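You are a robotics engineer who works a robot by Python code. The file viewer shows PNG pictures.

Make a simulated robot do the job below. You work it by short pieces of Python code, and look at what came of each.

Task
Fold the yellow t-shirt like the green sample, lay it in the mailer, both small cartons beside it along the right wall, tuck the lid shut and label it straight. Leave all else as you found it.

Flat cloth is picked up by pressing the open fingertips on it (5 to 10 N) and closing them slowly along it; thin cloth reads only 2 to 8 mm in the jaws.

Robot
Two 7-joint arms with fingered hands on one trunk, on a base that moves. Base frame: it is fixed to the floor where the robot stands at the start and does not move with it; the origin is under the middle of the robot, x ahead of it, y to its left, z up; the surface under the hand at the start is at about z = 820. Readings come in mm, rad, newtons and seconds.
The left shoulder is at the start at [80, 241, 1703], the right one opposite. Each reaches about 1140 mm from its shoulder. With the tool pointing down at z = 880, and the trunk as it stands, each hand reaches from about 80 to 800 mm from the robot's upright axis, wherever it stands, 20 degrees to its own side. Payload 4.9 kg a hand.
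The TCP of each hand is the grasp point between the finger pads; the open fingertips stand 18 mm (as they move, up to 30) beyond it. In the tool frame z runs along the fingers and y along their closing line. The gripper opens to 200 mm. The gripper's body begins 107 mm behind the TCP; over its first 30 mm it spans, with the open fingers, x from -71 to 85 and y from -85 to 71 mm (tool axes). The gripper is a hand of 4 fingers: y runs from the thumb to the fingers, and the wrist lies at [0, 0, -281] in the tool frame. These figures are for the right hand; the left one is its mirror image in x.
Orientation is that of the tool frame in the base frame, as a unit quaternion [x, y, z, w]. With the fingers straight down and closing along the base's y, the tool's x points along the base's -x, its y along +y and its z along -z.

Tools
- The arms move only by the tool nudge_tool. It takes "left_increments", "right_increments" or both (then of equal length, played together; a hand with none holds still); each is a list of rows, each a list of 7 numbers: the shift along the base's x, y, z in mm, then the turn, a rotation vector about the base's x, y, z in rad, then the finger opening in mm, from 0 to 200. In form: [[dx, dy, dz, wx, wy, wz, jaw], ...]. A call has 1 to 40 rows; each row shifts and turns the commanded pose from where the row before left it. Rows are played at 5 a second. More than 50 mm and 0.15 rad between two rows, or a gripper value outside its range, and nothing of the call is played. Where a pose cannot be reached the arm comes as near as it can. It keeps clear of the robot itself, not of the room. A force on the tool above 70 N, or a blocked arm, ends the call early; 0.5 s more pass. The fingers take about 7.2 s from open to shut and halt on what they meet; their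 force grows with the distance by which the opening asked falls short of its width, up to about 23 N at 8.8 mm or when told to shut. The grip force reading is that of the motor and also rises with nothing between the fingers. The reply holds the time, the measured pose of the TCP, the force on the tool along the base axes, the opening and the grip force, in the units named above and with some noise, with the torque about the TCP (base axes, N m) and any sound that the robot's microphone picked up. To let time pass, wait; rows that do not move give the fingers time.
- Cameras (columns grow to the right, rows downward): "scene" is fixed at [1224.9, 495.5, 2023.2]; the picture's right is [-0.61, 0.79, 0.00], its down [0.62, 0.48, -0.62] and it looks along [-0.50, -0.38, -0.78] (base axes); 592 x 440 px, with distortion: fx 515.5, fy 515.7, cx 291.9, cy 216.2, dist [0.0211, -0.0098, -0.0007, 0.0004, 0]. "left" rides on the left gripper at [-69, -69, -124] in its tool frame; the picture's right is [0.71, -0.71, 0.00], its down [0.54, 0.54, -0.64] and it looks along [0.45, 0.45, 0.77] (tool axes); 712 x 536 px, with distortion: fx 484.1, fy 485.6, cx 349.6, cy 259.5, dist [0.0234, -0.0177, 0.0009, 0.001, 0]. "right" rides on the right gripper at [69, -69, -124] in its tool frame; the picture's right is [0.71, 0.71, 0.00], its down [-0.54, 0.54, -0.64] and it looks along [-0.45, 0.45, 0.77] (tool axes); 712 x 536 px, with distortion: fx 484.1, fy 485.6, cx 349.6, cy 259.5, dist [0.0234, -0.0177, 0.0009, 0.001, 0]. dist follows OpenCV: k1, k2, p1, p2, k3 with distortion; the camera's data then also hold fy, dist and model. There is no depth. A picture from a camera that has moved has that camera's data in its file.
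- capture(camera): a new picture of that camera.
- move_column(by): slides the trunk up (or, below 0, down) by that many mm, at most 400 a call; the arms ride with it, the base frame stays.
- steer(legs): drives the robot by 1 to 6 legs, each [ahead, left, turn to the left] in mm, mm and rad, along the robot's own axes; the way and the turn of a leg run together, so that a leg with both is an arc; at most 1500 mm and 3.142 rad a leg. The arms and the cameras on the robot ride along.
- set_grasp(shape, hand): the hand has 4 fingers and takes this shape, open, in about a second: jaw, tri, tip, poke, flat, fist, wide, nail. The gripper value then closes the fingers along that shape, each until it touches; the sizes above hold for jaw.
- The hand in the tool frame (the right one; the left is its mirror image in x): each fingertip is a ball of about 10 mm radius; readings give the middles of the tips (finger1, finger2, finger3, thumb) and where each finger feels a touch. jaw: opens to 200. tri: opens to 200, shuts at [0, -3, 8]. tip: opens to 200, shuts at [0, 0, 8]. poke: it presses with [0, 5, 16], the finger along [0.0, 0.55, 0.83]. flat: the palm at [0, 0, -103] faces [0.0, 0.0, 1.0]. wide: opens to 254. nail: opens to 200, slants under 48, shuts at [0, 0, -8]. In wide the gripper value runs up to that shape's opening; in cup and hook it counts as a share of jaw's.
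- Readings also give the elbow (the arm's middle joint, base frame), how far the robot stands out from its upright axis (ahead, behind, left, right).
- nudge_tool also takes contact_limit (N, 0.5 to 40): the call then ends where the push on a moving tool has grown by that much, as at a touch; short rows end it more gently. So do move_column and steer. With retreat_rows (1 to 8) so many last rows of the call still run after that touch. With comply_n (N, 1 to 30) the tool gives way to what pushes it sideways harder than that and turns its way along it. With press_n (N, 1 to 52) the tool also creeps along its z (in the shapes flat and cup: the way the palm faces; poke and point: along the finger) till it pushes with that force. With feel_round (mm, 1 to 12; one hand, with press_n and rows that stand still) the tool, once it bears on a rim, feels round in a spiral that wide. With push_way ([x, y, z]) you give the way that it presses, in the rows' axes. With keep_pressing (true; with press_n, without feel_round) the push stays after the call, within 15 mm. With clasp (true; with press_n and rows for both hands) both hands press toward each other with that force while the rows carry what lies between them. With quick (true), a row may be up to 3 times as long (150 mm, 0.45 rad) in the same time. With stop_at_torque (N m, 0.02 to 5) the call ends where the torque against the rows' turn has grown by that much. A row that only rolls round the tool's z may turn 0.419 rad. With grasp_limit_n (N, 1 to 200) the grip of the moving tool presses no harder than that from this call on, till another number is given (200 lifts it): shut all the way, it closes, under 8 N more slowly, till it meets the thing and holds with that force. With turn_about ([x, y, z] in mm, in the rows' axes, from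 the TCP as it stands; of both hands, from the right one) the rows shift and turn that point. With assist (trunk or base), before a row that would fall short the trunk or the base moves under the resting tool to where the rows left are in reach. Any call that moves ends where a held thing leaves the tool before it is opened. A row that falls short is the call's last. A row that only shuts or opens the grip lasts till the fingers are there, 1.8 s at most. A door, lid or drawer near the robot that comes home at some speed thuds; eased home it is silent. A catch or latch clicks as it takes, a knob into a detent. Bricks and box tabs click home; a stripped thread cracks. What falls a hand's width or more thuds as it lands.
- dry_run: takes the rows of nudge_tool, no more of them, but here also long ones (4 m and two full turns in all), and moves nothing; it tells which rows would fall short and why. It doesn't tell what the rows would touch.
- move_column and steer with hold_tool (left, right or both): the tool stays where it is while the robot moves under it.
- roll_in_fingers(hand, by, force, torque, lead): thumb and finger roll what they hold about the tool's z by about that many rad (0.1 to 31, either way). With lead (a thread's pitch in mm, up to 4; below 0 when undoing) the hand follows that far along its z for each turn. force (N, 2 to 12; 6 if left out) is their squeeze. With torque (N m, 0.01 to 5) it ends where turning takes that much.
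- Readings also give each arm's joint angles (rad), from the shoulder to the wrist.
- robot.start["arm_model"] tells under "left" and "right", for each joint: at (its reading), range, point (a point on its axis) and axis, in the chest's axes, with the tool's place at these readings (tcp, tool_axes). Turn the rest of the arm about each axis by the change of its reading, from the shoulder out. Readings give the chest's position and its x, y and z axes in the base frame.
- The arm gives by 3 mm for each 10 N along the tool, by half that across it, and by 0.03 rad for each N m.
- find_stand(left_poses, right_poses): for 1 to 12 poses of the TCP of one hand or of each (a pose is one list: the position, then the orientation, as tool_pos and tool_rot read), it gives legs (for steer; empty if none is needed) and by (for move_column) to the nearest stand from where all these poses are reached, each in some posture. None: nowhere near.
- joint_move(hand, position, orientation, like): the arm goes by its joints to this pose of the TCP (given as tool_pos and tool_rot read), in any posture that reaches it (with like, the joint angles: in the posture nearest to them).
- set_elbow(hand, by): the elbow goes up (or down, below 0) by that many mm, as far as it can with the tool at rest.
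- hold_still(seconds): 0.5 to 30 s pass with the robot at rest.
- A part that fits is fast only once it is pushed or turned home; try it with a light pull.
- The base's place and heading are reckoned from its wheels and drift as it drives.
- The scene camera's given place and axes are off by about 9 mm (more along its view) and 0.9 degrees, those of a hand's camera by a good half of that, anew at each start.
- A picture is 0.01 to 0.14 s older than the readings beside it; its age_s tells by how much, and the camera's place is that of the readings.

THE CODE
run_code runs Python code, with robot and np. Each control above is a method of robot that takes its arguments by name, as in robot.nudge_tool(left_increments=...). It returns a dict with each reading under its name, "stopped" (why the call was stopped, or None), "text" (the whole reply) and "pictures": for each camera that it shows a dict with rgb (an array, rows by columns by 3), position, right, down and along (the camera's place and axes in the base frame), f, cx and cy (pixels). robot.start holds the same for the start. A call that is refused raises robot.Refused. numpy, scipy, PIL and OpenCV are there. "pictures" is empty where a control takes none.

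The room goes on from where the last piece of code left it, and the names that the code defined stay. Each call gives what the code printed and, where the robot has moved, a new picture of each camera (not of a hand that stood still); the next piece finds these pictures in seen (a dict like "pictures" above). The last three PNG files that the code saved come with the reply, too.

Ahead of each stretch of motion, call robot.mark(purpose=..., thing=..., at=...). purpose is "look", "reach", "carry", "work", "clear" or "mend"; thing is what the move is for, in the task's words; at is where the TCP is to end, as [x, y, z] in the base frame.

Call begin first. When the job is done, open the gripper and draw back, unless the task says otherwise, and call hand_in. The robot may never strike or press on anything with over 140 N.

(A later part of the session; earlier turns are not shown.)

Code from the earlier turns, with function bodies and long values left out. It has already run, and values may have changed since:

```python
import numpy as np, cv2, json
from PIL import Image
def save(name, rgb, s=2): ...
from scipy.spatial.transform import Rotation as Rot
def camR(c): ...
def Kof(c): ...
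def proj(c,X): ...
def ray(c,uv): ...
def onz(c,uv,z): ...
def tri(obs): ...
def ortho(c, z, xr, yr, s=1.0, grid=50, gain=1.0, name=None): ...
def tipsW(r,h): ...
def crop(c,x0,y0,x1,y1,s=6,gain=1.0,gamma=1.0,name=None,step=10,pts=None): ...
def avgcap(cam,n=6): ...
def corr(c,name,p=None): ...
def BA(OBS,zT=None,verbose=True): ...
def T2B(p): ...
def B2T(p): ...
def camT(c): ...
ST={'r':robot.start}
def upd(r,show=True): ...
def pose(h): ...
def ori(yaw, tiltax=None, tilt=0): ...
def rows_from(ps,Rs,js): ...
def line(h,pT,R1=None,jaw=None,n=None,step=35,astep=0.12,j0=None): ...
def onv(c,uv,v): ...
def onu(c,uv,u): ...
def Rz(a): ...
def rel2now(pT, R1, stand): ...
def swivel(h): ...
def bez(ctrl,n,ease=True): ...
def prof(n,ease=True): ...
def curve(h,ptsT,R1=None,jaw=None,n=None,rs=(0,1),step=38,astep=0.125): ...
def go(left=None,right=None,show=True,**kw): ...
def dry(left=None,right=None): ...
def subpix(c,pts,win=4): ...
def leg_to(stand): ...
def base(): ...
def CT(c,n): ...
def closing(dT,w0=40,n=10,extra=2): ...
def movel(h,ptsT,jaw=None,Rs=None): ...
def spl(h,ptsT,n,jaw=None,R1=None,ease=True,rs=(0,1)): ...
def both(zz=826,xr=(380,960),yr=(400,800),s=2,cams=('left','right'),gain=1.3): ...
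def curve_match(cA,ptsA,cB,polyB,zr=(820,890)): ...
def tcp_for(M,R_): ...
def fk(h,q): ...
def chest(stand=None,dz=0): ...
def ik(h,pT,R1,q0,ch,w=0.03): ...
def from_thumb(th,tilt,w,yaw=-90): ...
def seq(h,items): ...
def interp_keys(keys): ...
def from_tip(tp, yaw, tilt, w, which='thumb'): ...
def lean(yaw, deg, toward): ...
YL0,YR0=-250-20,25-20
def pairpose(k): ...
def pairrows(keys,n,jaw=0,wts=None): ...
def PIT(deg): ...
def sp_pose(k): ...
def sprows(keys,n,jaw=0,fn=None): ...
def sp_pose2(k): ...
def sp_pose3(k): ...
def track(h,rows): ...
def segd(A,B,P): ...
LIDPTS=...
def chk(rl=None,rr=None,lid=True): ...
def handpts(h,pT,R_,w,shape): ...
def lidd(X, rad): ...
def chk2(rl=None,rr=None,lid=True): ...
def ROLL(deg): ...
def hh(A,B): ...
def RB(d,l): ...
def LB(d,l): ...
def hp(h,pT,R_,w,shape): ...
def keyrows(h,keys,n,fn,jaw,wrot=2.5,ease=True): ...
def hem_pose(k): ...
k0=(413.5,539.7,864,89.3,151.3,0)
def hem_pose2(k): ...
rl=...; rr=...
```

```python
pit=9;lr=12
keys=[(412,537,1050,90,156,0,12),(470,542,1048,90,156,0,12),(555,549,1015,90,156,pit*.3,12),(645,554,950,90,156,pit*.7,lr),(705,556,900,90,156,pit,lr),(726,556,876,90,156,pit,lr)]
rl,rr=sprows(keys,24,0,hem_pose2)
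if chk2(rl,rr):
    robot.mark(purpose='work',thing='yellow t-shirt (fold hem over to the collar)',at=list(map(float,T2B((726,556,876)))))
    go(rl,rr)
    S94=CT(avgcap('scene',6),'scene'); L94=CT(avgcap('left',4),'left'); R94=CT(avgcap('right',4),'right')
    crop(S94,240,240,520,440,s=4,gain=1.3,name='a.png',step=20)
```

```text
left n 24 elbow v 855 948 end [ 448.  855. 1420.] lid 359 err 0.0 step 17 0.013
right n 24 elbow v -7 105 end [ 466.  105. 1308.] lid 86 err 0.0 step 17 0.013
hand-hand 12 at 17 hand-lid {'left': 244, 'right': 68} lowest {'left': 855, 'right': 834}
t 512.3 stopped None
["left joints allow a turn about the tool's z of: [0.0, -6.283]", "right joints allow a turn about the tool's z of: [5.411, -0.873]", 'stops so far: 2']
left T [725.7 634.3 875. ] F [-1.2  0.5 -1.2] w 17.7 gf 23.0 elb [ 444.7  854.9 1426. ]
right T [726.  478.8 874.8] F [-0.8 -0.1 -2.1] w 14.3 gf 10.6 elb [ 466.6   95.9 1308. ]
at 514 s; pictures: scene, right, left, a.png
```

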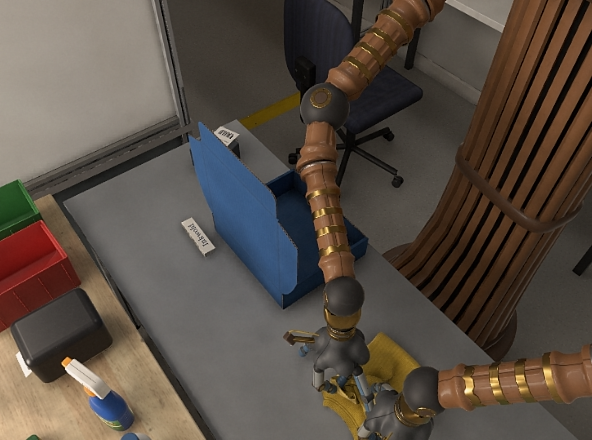

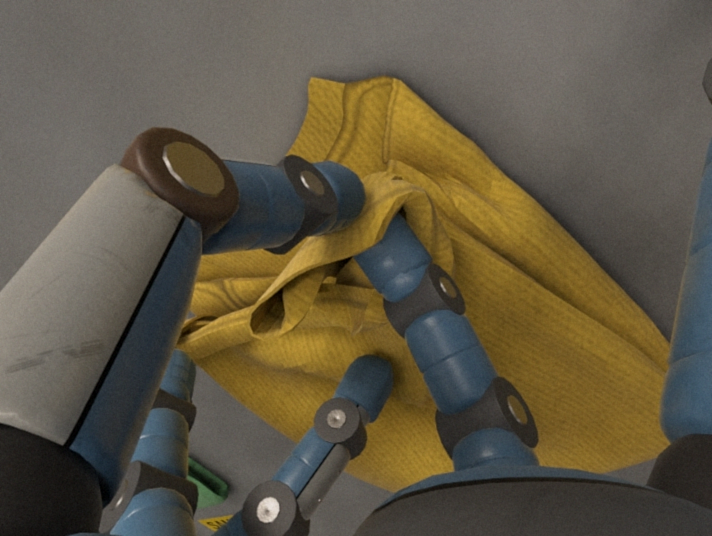

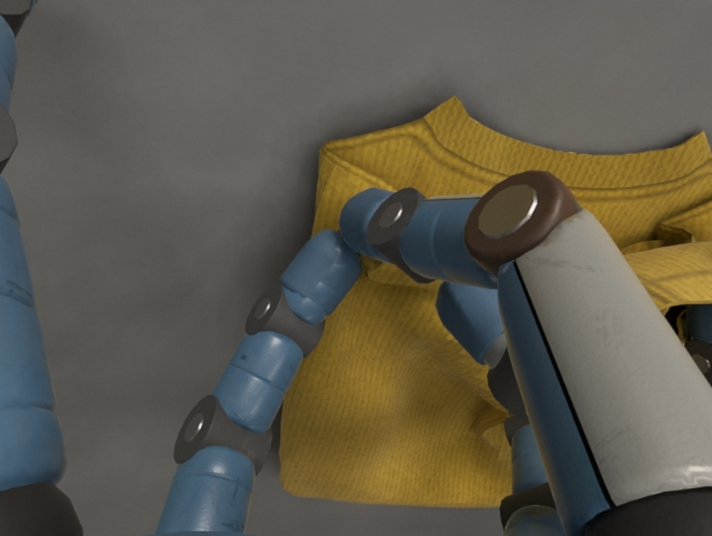

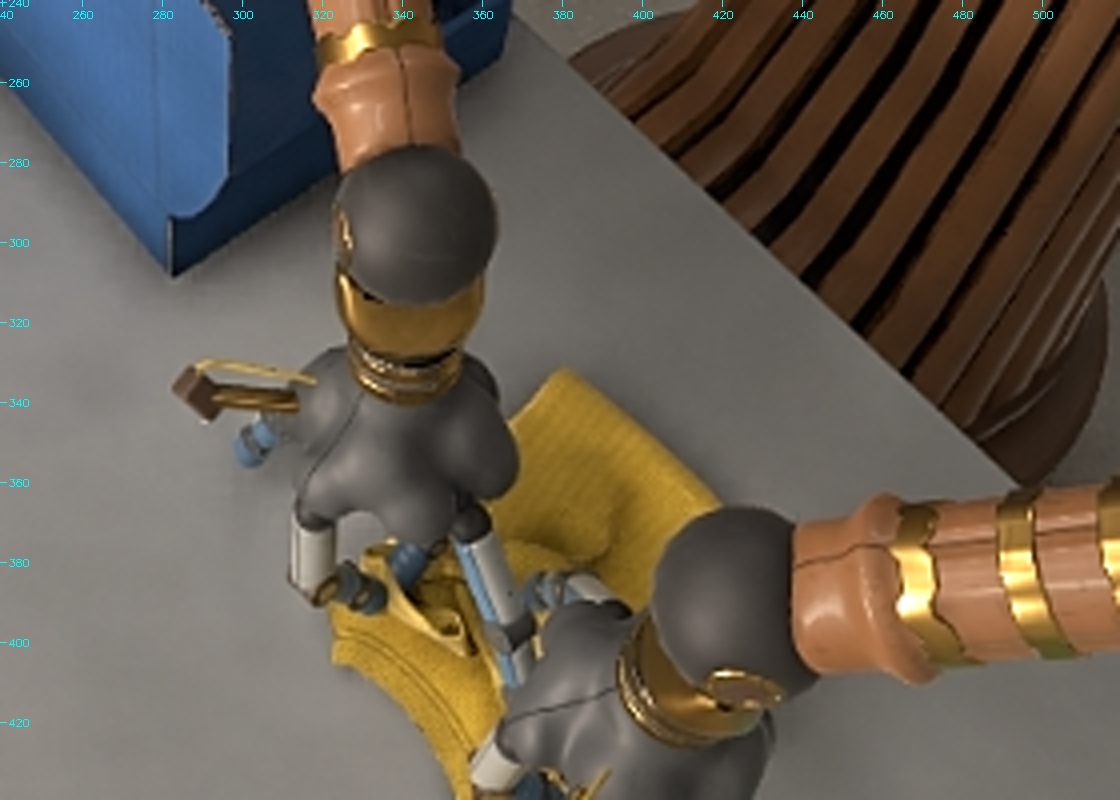

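```python
a=ortho(L94,830,(460,820),(420,720),s=2.4,grid=20,gain=1.5)
b=ortho(R94,830,(460,820),(400,700),s=2.4,grid=20,gain=1.5)
Image.fromarray(np.hstack([a,b])).save('o.png')
ortho(S94,830,(460,820),(400,700),s=2.4,grid=20,gain=1.5,name='a.png');
```

```text
at 514 s; pictures: o.png, a.png
```

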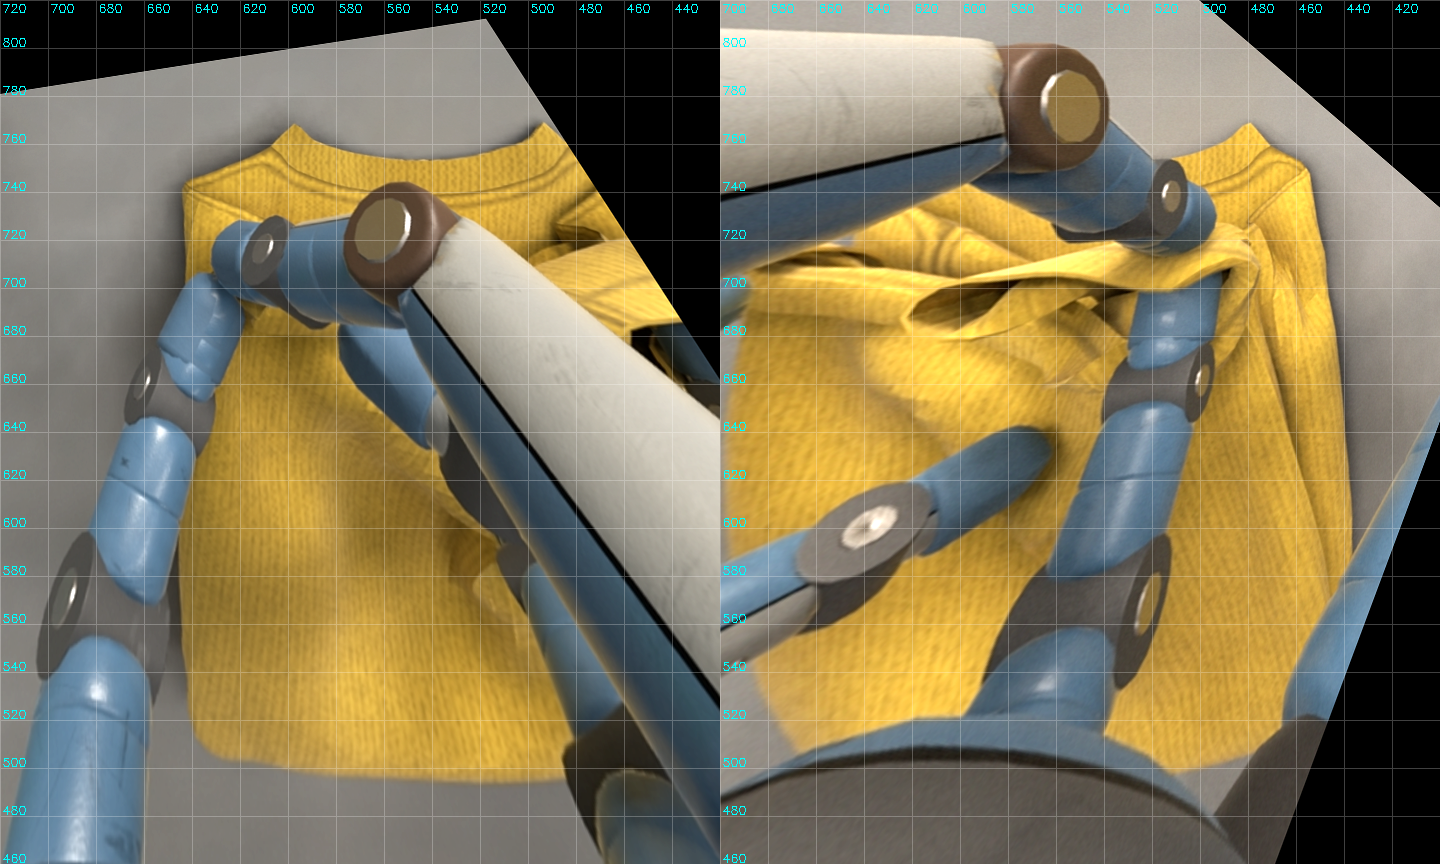

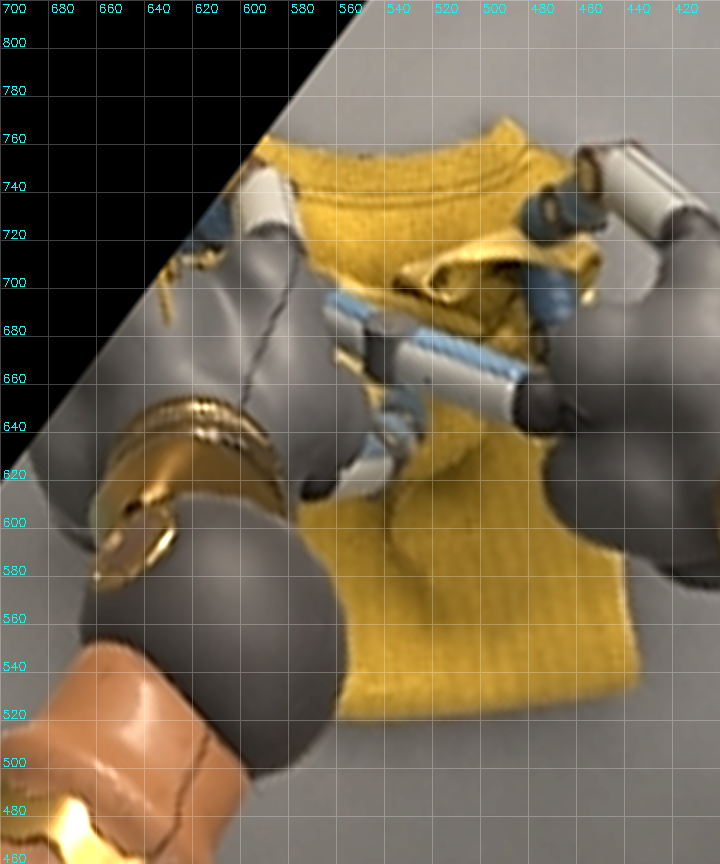

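```python
print(YL0,YR0, ST['r']['left_joint angles'], ST['r']['right_joint angles'])
print([ (j['range']) for j in robot.start['arm_model']['left']['joints']] if 'joints' in robot.start['arm_model']['left'] else robot.start['arm_model']['left'].keys())
PL=lambda d,l,p: PIT(p)*LB(d,l)
PR=lambda d,l,p: PIT(p)*RB(d,l)
A0=hp('left',(726,634,875),PL(-35,5,9),0,'tip'); B0=hp('right',(726,479,875),PR(0,12,9),0,'tip')
print('now',hh(A0,B0))
for du in (0,10,20,30,40):
    print(du,'right opens',round(hh(A0,hp('right',(726+du,479,875),PR(0,12,9),20,'tip'))),'left opens',round(hh(hp('left',(726+du,634,875),PL(-35,5,9),20,'tip'),B0)),
      'both',round(hh(hp('left',(726+du,634,875),PL(-35,5,9),20,'tip'),hp('right',(726+du,479,875),PR(0,12,9),20,'tip'))))
for dl in (-35,-30,-25):
  for dr in (0,-5,5):
    print(dl,dr,'both open',round(hh(hp('left',(726,636,875),PL(dl,5,9),20,'tip'),hp('right',(726,477,875),PR(dr,12,9),20,'tip'))),'both shut',round(hh(hp('left',(726,636,875),PL(dl,5,9),0,'tip'),hp('right',(726,477,875),PR(dr,12,9),0,'tip'))))
```

```text
-270 5 [0.995, 1.461, -2.269, 1.581, 1.361, -0.75, -2.897] [-0.115, 1.141, -1.754, 1.03, 1.215, -0.941, -2.026]
dict_keys(['at', 'range', 'point', 'axis', 'slides', 'tcp', 'tool_axes'])
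now 11.184966027201433
0 right opens 13 left opens 13 both 13
10 right opens 8 left opens 18 both 13
20 right opens -1 left opens 9 both 13
30 right opens -7 left opens 0 both 13
40 right opens -12 left opens -8 both 13
-35 0 both open 15 both shut 14
-35 -5 both open 10 both shut 10
-35 5 both open 12 both shut 16
-30 0 both open 14 both shut 16
-30 -5 both open 12 both shut 12
-30 5 both open 8 both shut 10
-25 0 both open 9 both shut 10
-25 -5 both open 8 both shut 14
-25 5 both open 3 both shut 4
at 514 s; pictures: none, as the robot has not moved
```

```python
AM=robot.start['arm_model']; print(AM['left']['range'],AM['right']['range'])
def jawpair(k,yl=-270,yr=90,ll=11,lr=11):
    cu,cv,cz,phi,s,pit=k
    d=np.array([np.cos(np.radians(phi)),np.sin(np.radians(phi)),0]); c=np.array([cu,cv,cz])
    Q=Rot.from_rotvec([0,0,np.radians(phi-90)])
    return (c+d*s/2,Q*PIT(pit)*lean(yl,ll,(0,1))),(c-d*s/2,Q*PIT(pit)*lean(yr,lr,(0,-1)))
tests=[('grasp',None,0,(725,552,842,90,140,0)),('grasp p8',None,0,(725,552,842,90,140,8)),('hang',None,0,(540,545,1075,90,140,0)),
 ('hang2',(19,69,0),100,(540,75,1170,90,140,10)),('in',(19,69,0),100,(620,75,1090,90,140,35)),('touch',(19,69,0),100,(640,75,1030,90,140,40)),('mid',(19,69,0),100,(540,75,960,90,140,20)),('end',(19,69,0),100,(460,75,870,90,140,0)),('end-',(19,69,0),100,(460,75,870,90,140,-15))]
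for yl,yr in [(-270,90),(-180,0),(-225,45)]:
    q={h:np.array(ST['r'][h+'_joint angles']) for h in ('left','right')}
    print('yaws',yl,yr)
    for nm,stand,dz,k in tests:
        P=jawpair(k,yl,yr); s=''
        for h,(p,R_) in zip(('left','right'),P):
            for it in range(2): q[h],e,E,W=ik(h,p,R_,q[h],chest(stand,dz))
            s+=f' | {h} e{e} E{np.round(E)} q{np.round(q[h],1)}'
        A=hp('left',P[0][0],P[0][1],0,'jaw');B=hp('right',P[1][0],P[1][1],0,'jaw')
        print(nm,s,'hh',round(hh(A,B)),'lid',round(min(lidd(*A),lidd(*B))))
```

```text
[[-1.8675, 1.8675], [-1.15192, 2.16421], [-2.56563, 2.56563], [0.03491, 2.56563], [-2.86234, 2.86234], [-2.00713, 2.00713], [-3.00197, 3.00197]] [[-1.8675, 1.8675], [-1.15192, 2.16421], [-2.56563, 2.56563], [0.03491, 2.56563], [-2.86234, 2.86234], [-2.00713, 2.00713], [-3.00197, 3.00197]]
yaws -270 90
grasp  | left e0.0 E[ 441.  846. 1367.] q[ 1.   1.3 -2.2  1.4  1.6 -0.8 -2.6] | right e0.0 E[ 449.  172. 1291.] q[-0.3  1.1 -1.6  0.6  1.4 -1.  -2.4] hh 17 lid 88
grasp p8  | left e0.0 E[ 421.  867. 1370.] q[ 1.1  1.3 -2.2  1.5  1.4 -0.7 -2.5] | right e0.0 E[ 455.  130. 1288.] q[-0.2  1.1 -1.7  0.9  1.2 -0.9 -2.1] hh 17 lid 84
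hang  | left e0.0 E[ 322.  950. 1563.] q[ 1.4  1.8 -2.1  2.2  1.5 -0.9 -2.2] | right e0.0 E[ 495.   11. 1386.] q[ 0.1  1.3 -1.7  1.8  1.3 -1.3 -1.6] hh 17 lid 108
hang2  | left e0.0 E[ 448.  594. 1558.] q[ 0.8  1.5 -2.   2.3  1.1 -1.1 -1.5] | right e0.0 E[ 435. -452. 1519.] q[ 0.8  1.4 -1.9  2.3  1.1 -1.2 -1.6] hh 17 lid 88
in  | left e0.0 E[ 423.  588. 1452.] q[ 0.8  1.3 -2.2  2.2  0.3 -1.1 -1.4] | right e0.0 E[ 406. -444. 1428.] q[ 0.8  1.2 -2.1  2.2  0.3 -1.2 -1.5] hh 17 lid 34
touch  | left e0.0 E[ 409.  575. 1406.] q[ 0.8  1.2 -2.2  2.   0.1 -1.1 -1.4] | right e0.0 E[ 390. -431. 1386.] q[ 0.8  1.1 -2.2  2.   0.1 -1.1 -1.5] hh 17 lid 20
mid  | left e0.0 E[ 411.  569. 1401.] q[ 0.8  1.2 -2.3  2.   0.4 -1.  -1.4] | right e0.0 E[ 392. -426. 1382.] q[ 0.8  1.1 -2.3  2.   0.4 -1.  -1.5] hh 17 lid 98
end  | left e0.0 E[ 412.  542. 1372.] q[ 0.7  1.1 -2.3  1.8  0.8 -0.9 -1.6] | right e0.0 E[ 391. -401. 1354.] q[ 0.8  1.  -2.3  1.8  0.8 -0.9 -1.7] hh 17 lid 141
end-  | left e0.0 E[ 414.  527. 1360.] q[ 0.7  1.1 -2.2  1.6  1.3 -1.  -2. ] | right e0.0 E[ 398. -381. 1345.] q[ 0.7  1.  -2.2  1.6  1.2 -1.  -2. ] hh 17 lid 101
yaws -180 0
grasp  | left e0.0 E[ 451.  842. 1381.] q[ 1.   1.4 -2.2  1.4  1.7 -0.8 -1. ] | right e0.0 E[ 446.  172. 1287.] q[-0.3  1.1 -1.6  0.6  1.4 -1.  -0.8] hh 18 lid 87
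grasp p8  | left e0.0 E[ 434.  861. 1386.] q[ 1.   1.4 -2.3  1.5  1.4 -0.6 -0.9] | right e0.0 E[ 452.  129. 1281.] q[-0.2  1.1 -1.7  0.9  1.2 -1.  -0.6] hh 18 lid 84
hang  | left e0.0 E[ 335.  939. 1590.] q[ 1.3  1.8 -2.1  2.2  1.5 -0.8 -0.6] | right e0.0 E[ 490.   10. 1369.] q[ 0.1  1.3 -1.6  1.8  1.3 -1.4 -0. ] hh 18 lid 158
hang2  | left e0.0 E[ 456.  587. 1582.] q[ 0.7  1.6 -2.   2.3  1.1 -1.1  0.1] | right e0.0 E[ 427. -454. 1498.] q[ 0.8  1.4 -1.9  2.3  1.  -1.3 -0. ] hh 18 lid 87
in  | left e0.0 E[ 433.  584. 1466.] q[ 0.7  1.3 -2.2  2.2  0.3 -1.1  0.2] | right e0.0 E[ 396. -446. 1415.] q[ 0.8  1.2 -2.1  2.2  0.3 -1.2  0. ] hh 18 lid 34
touch  | left e0.0 E[ 419.  571. 1418.] q[ 0.7  1.2 -2.2  2.   0.1 -1.1  0.2] | right e0.0 E[ 380. -432. 1375.] q[ 0.8  1.1 -2.2  2.   0.1 -1.1  0.1] hh 18 lid 20
mid  | left e0.0 E[ 422.  564. 1413.] q[ 0.7  1.2 -2.3  2.   0.4 -1.   0.2] | right e0.0 E[ 381. -429. 1372.] q[ 0.8  1.1 -2.2  2.   0.4 -1.1  0. ] hh 18 lid 97
end  | left e0.0 E[ 425.  536. 1384.] q[ 0.7  1.1 -2.4  1.8  0.8 -0.8 -0. ] | right e0.0 E[ 379. -404. 1344.] q[ 0.8  1.  -2.3  1.8  0.8 -1.  -0.2] hh 18 lid 159
end-  | left e0.0 E[ 423.  523. 1370.] q[ 0.6  1.1 -2.2  1.6  1.3 -0.9 -0.4] | right e0.0 E[ 389. -383. 1336.] q[ 0.7  1.  -2.2  1.6  1.2 -1.1 -0.5] hh 18 lid 101
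yaws -225 45
grasp  | left e0.0 E[ 444.  845. 1371.] q[ 1.   1.3 -2.2  1.4  1.6 -0.8 -1.8] | right e0.0 E[ 448.  172. 1289.] q[-0.3  1.1 -1.6  0.6  1.4 -1.  -1.6] hh 51 lid 62
grasp p8  | left e0.0 E[ 424.  866. 1374.] q[ 1.   1.3 -2.2  1.5  1.4 -0.7 -1.7] | right e0.0 E[ 454.  130. 1284.] q[-0.2  1.1 -1.7  0.9  1.2 -0.9 -1.3] hh 51 lid 56
hang  | left e0.0 E[ 326.  947. 1570.] q[ 1.3  1.8 -2.1  2.2  1.5 -0.9 -1.4] | right e0.0 E[ 493.   10. 1379.] q[ 0.1  1.3 -1.7  1.8  1.3 -1.3 -0.8] hh 51 lid 146
hang2  | left e0.0 E[ 450.  592. 1564.] q[ 0.7  1.5 -2.   2.3  1.1 -1.1 -0.7] | right e0.0 E[ 432. -453. 1510.] q[ 0.8  1.4 -1.9  2.3  1.1 -1.2 -0.8] hh 51 lid 103
in  | left e0.0 E[ 426.  587. 1456.] q[ 0.8  1.3 -2.2  2.2  0.3 -1.1 -0.6] | right e0.0 E[ 402. -445. 1422.] q[ 0.8  1.2 -2.1  2.2  0.3 -1.2 -0.7] hh 51 lid 44
touch  | left e0.0 E[ 412.  574. 1409.] q[ 0.8  1.2 -2.2  2.   0.1 -1.1 -0.6] | right e0.0 E[ 386. -432. 1381.] q[ 0.8  1.1 -2.2  2.   0.1 -1.1 -0.7] hh 51 lid 27
mid  | left e0.0 E[ 414.  568. 1405.] q[ 0.7  1.2 -2.3  2.   0.4 -1.  -0.6] | right e0.0 E[ 387. -427. 1377.] q[ 0.8  1.1 -2.3  2.   0.4 -1.  -0.7] hh 51 lid 111
end  | left e0.0 E[ 415.  541. 1375.] q[ 0.7  1.1 -2.3  1.8  0.8 -0.9 -0.8] | right e0.0 E[ 386. -402. 1349.] q[ 0.8  1.  -2.3  1.8  0.8 -0.9 -0.9] hh 51 lid 162
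end-  | left e0.0 E[ 416.  526. 1363.] q[ 0.7  1.1 -2.2  1.6  1.3 -1.  -1.2] | right e0.0 E[ 394. -382. 1341.] q[ 0.7  1.  -2.2  1.6  1.2 -1.  -1.2] hh 51 lid 101
at 514 s; pictures: none, as the robot has not moved
```

```python
itemsL=[];itemsR=[]
us=[728,731,734,736, 739,742,745,748,751, 757,764,771,777]
zs=[874,873,872,871, 871,871,871,871,871, 871,871,872,875]
ws=[0,0,0,0, 8,14,20,26,30, 32,32,32,32]
ds=np.linspace(-34,-27,13); ps=np.linspace(9.5,17,13)
for u_,z_,w_,d_,p_ in zip(us,zs,ws,ds,ps):
    itemsL.append(((u_,636,z_),PL(d_,5,p_),w_)); itemsR.append(((u_,477,z_),PR(0,11,p_),w_))
rl=seq('left',itemsL); rr=seq('right',itemsR)
print(chk2(rl,rr))
```

```text
left n 13 elbow v 854 858 end [ 448.  854. 1405.] lid 362 err 0.0 step 7 0.021
right n 13 elbow v 107 123 end [ 468.  123. 1310.] lid 81 err 0.0 step 7 0.02
hand-hand 12 at 12 hand-lid {'left': 211, 'right': 70} lowest {'left': 845, 'right': 832}
True
at 517 s; pictures: scene
```

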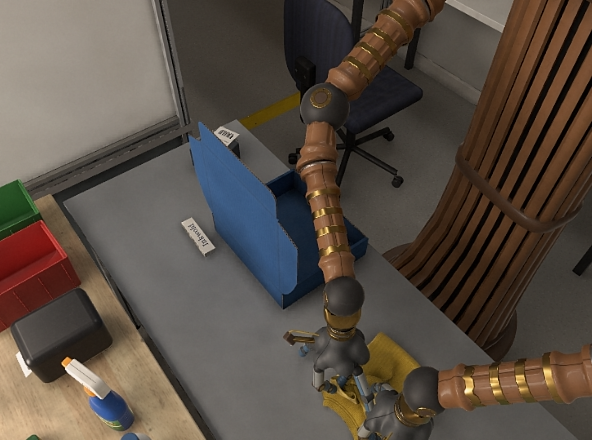

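```python
itemsL=[];itemsR=[]
us=[728,730,732, 733,735,738,742,747, 754,762,770,776]
zs=[874,872,871, 871,871,871,871,871, 871,871,872,875]
ws=[0,0,0, 8,14,20,26,30, 32,32,32,32]
ds=np.linspace(-34,-27,12); ps=np.linspace(9.5,17,12)
for u_,z_,w_,d_,p_ in zip(us,zs,ws,ds,ps):
    itemsL.append(((u_,636,z_),PL(d_,5,p_),w_)); itemsR.append(((u_,477,z_),PR(0,11,p_),w_))
rl=seq('left',itemsL); rr=seq('right',itemsR)
if chk2(rl,rr):
    robot.mark(purpose='work',thing='yellow t-shirt (lay the hem on the shoulders)',at=list(map(float,T2B((776,556,875)))))
    go(rl,rr)
```

```text
left n 12 elbow v 854 860 end [ 447.  854. 1405.] lid 362 err 0.0 step 8 0.021
right n 12 elbow v 106 122 end [ 468.  122. 1310.] lid 82 err 0.0 step 8 0.02
hand-hand 12 at 11 hand-lid {'left': 211, 'right': 67} lowest {'left': 845, 'right': 831}
t 522.6 stopped None
["left joints allow a turn about the tool's z of: [0.349, -6.283]", "right joints allow a turn about the tool's z of: [5.411, -1.047]", 'stops so far: 2']
left T [776.5 636.2 874.9] F [-0.9  2.1 -0.2] w 32.0 gf 0.1 elb [ 441.   852.9 1408. ]
right T [776.6 477.3 874.8] F [-1.5  0.3 -1.6] w 32.2 gf 0.0 elb [ 465.5  117.3 1313. ]
at 523 s; pictures: scene, right, left
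```

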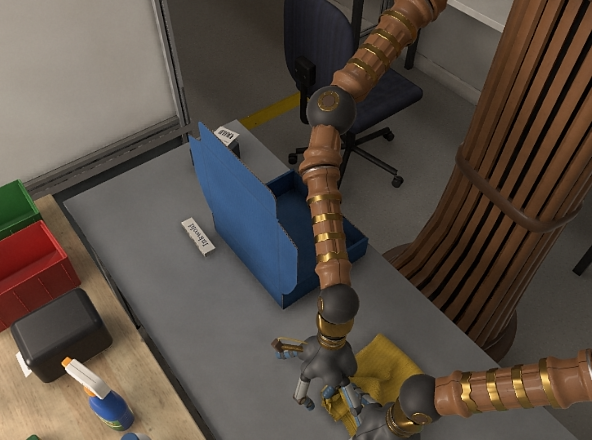

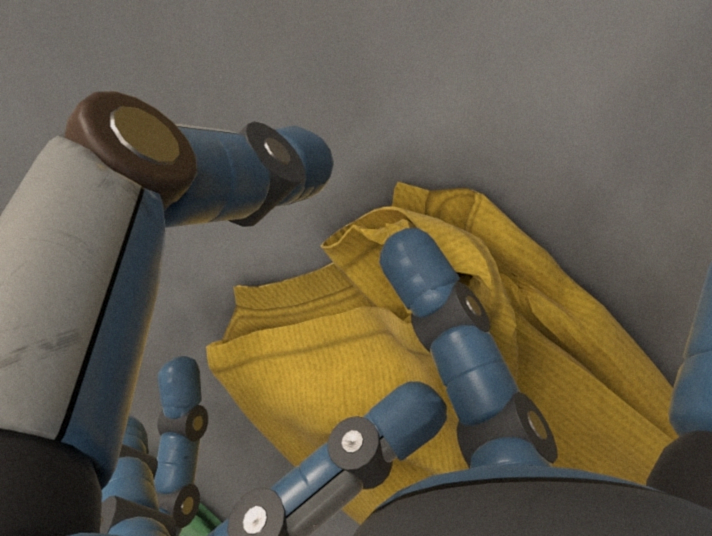

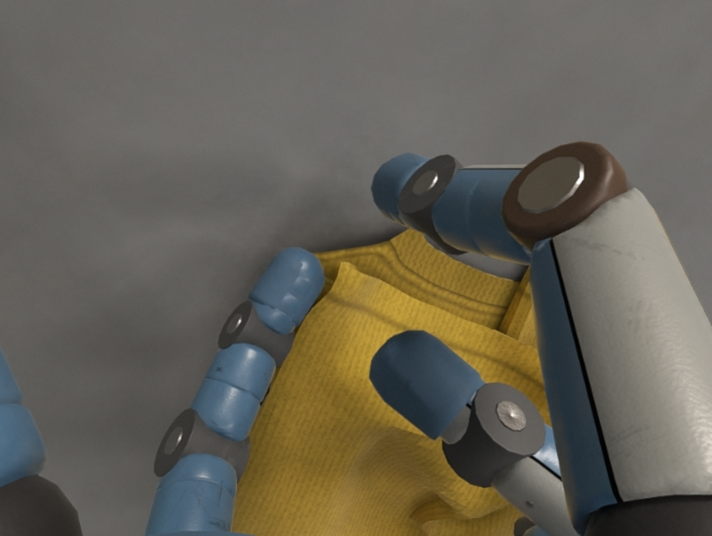

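```python
R95=CT(avgcap('right',8),'right'); L95=CT(avgcap('left',6),'left'); S95=CT(avgcap('scene',6),'scene')
crop(R95,280,150,600,440,s=3.5,gain=1.6,name='a.png',step=20)
crop(S95,300,330,430,440,s=8,gain=1.4,name='b.png',step=20)
ortho(R95,845,(560,820),(400,680),s=3,grid=20,gain=1.5,name='o.png');
print([B2T(t) for t in tipsW(ST['r'],'right')])
```

```text
[array([781.9, 334.9, 857.9]), array([754.5, 477.9, 859.5]), array([764.6, 617.5, 913.7]), array([804.1, 478.8, 874.3])]
at 523 s; pictures: a.png, b.png, o.png
```

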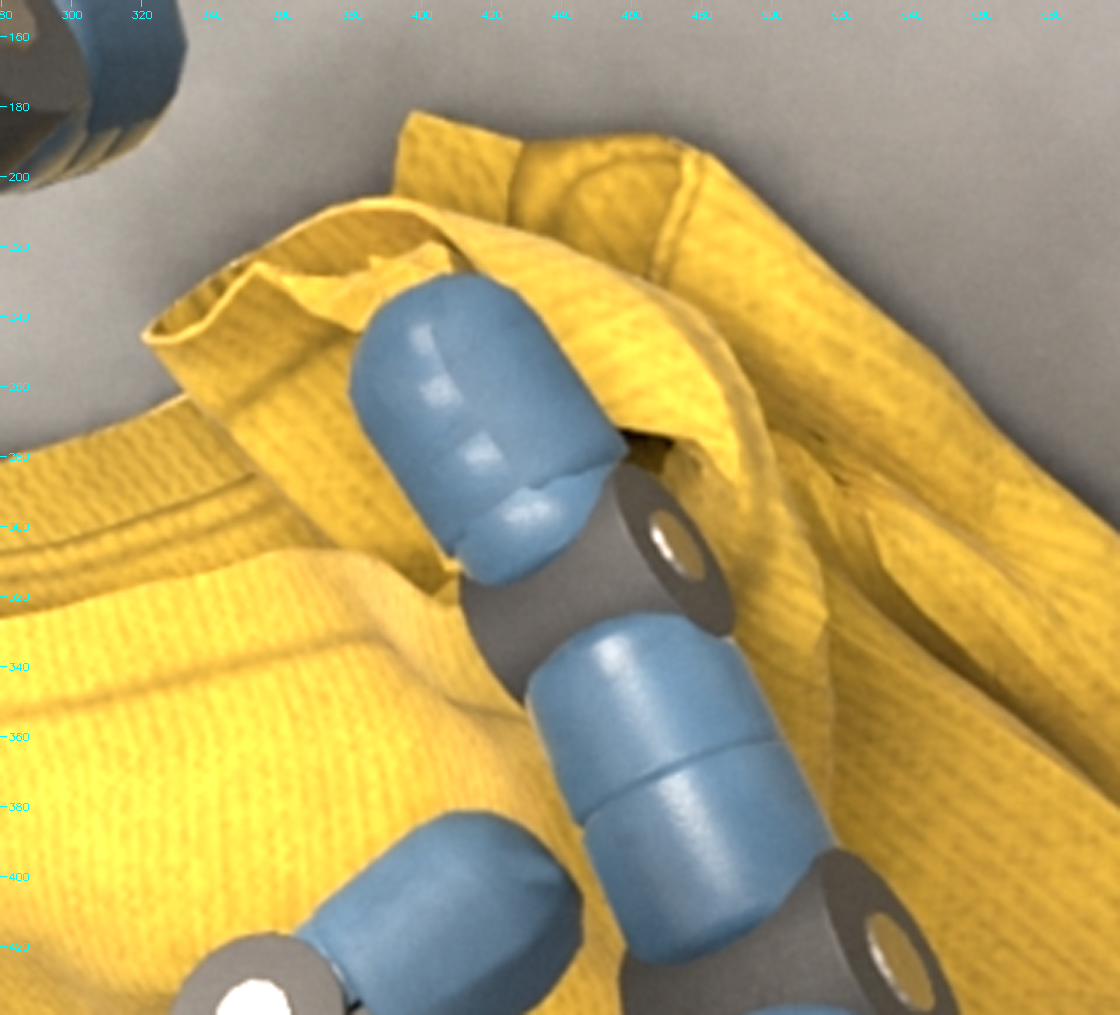

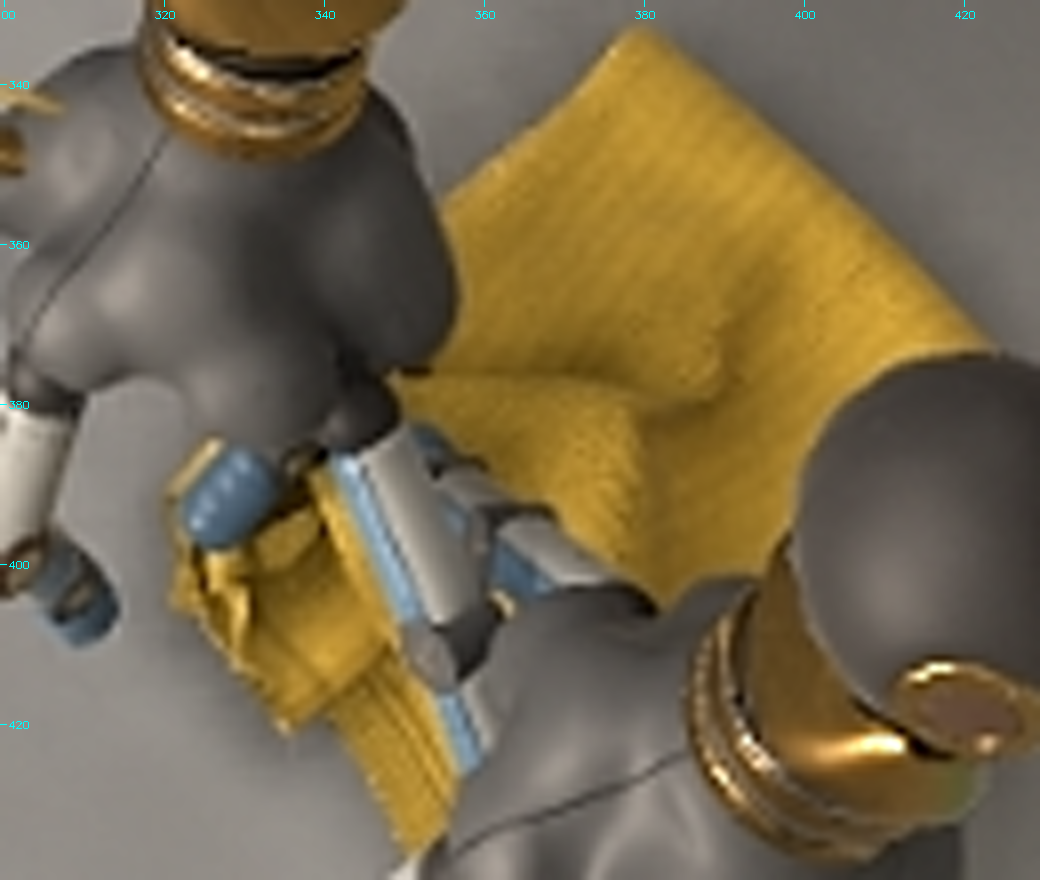

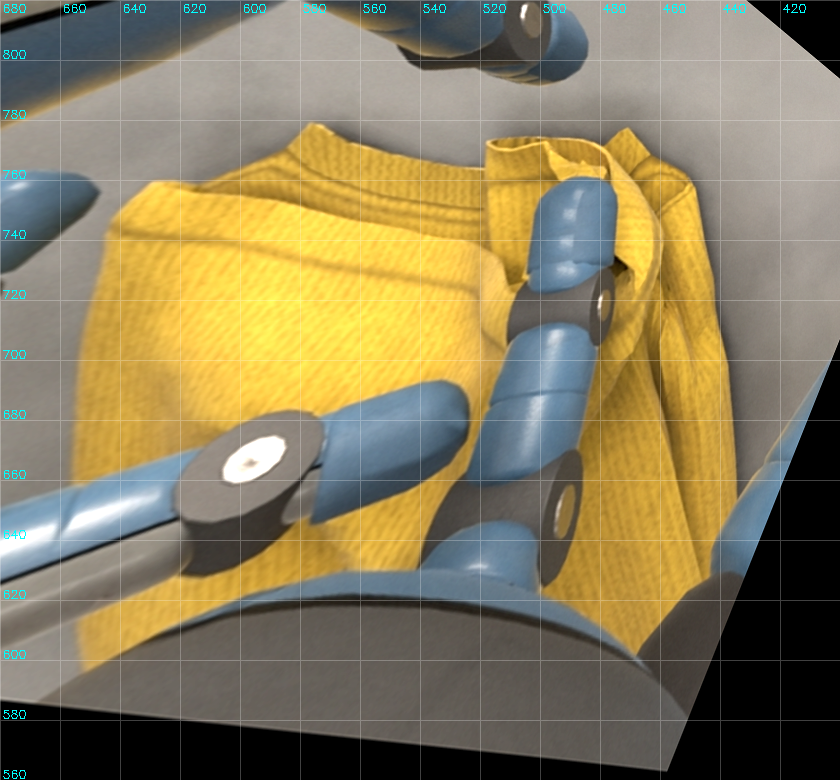

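```python
rl=keyrows('left',[(776.5,636,875,-27,5,17),(772,655,905,-27,5,16),(758,700,940,-15,5,14),(745,722,958,20,5,12),(740,722,960,45,5,10)],17,PL,32)
rr=keyrows('right',[(776.6,477,875,0,11,17),(778,476,905,0,10,17),(770,470,935,-22,7,16),(750,462,952,-42,5,15),(740,460,955,-45,5,14)],17,PR,32)
if chk2(rl,rr):
    robot.mark(purpose='clear',thing='yellow t-shirt',at=list(map(float,T2B((740,590,958)))))
    go(rl,rr)
    R96=CT(avgcap('right',8),'right'); L96=CT(avgcap('left',6),'left'); S96=CT(avgcap('scene',6),'scene')
    a=ortho(L96,840,(480,820),(420,700),s=2.6,grid=20,gain=1.5); b=ortho(R96,840,(480,820),(400,680),s=2.6,grid=20,gain=1.5)
    Image.fromarray(np.hstack([a,b])).save('o.png')
```

```text
left n 17 elbow v 858 927 end [ 364.  927. 1434.] lid 368 err 0.0 step 17 0.122
right n 17 elbow v 84 122 end [ 481.   84. 1334.] lid 83 err 0.0 step 10 0.085
hand-hand 9 at 12 hand-lid {'left': 213, 'right': 39} lowest {'left': 856, 'right': 853}
t 526.5 stopped None
["left joints allow a turn about the tool's z of: [1.396, -5.411]", "right joints allow a turn about the tool's z of: [4.538, -2.094]", 'stops so far: 2']
left T [739.5 722.  960.2] F [-1.7  0.5 -0.5] w 32.0 gf 0.1 elb [ 359.7  923.5 1441. ]
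right T [739.6 459.5 955.7] F [-0.3  0.3 -2.5] w 32.2 gf 0.1 elb [ 477.5   77.  1334. ]
at 527 s; pictures: scene, right, left, o.png
```

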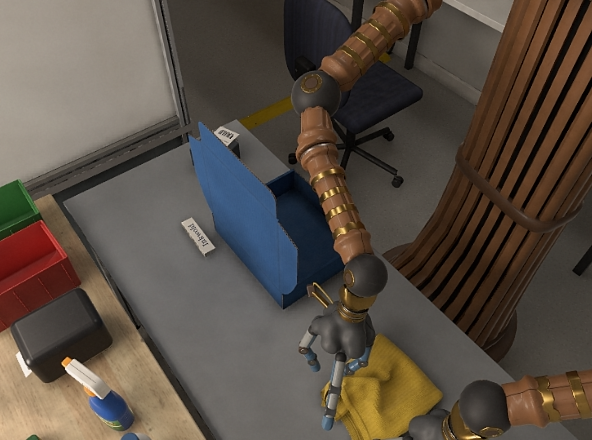

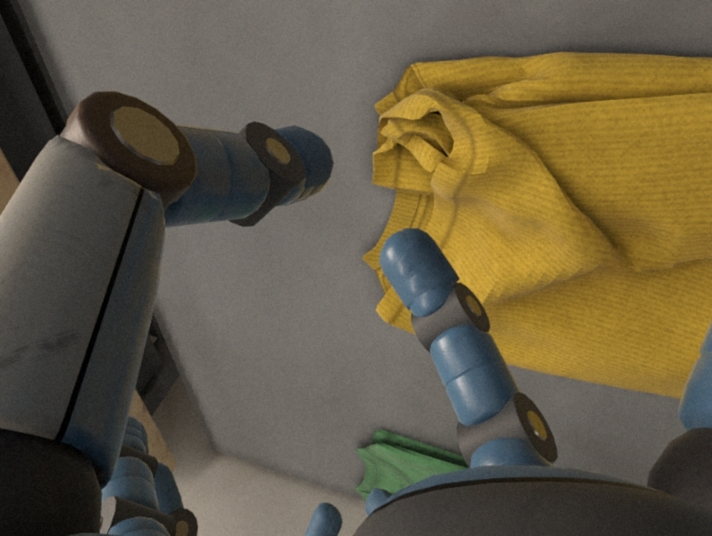

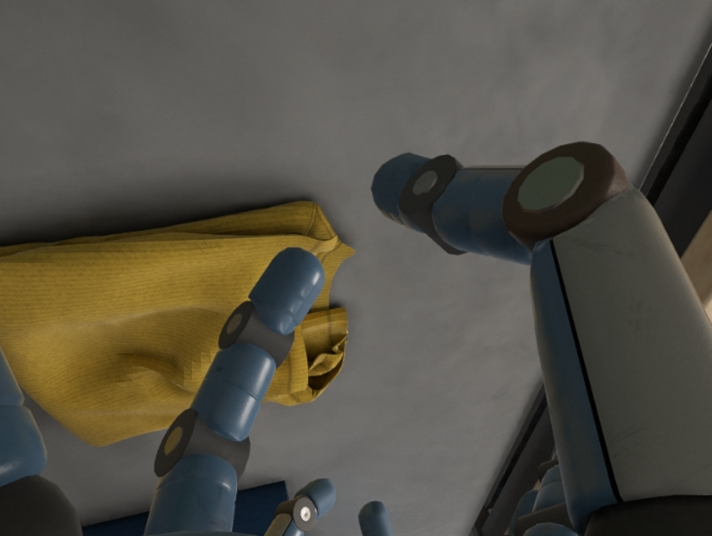

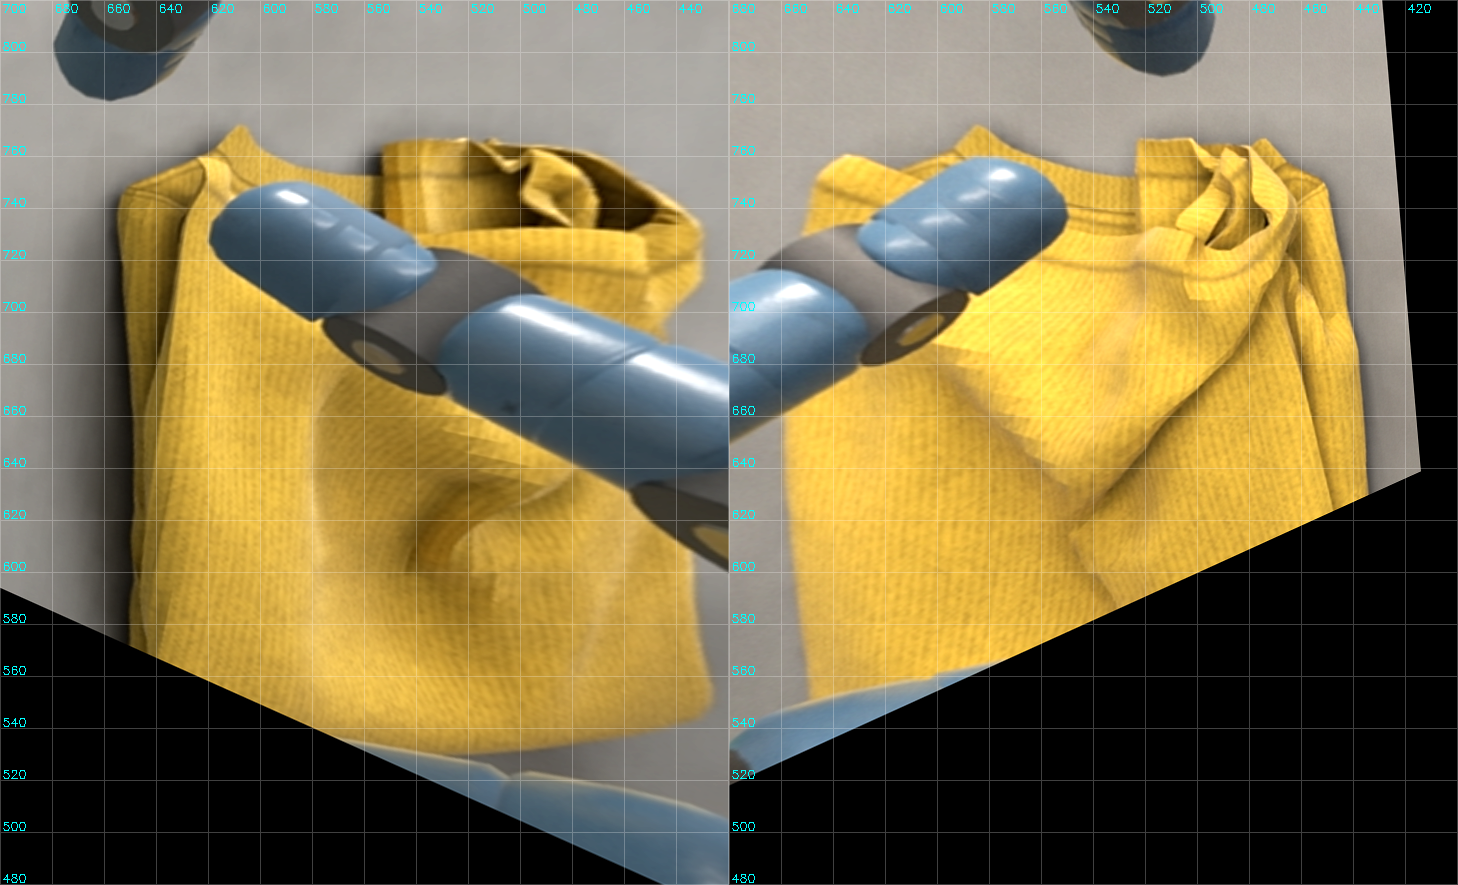

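```python
crop(R96,350,40,640,320,s=4,gain=1.6,name='a.png',step=20)
crop(L96,230,190,380,420,s=5,gain=1.7,name='b.png',step=20)
crop(S96,310,320,460,440,s=7,gain=1.4,name='c.png',step=20);
```

```text
at 527 s; pictures: a.png, b.png, c.png
```

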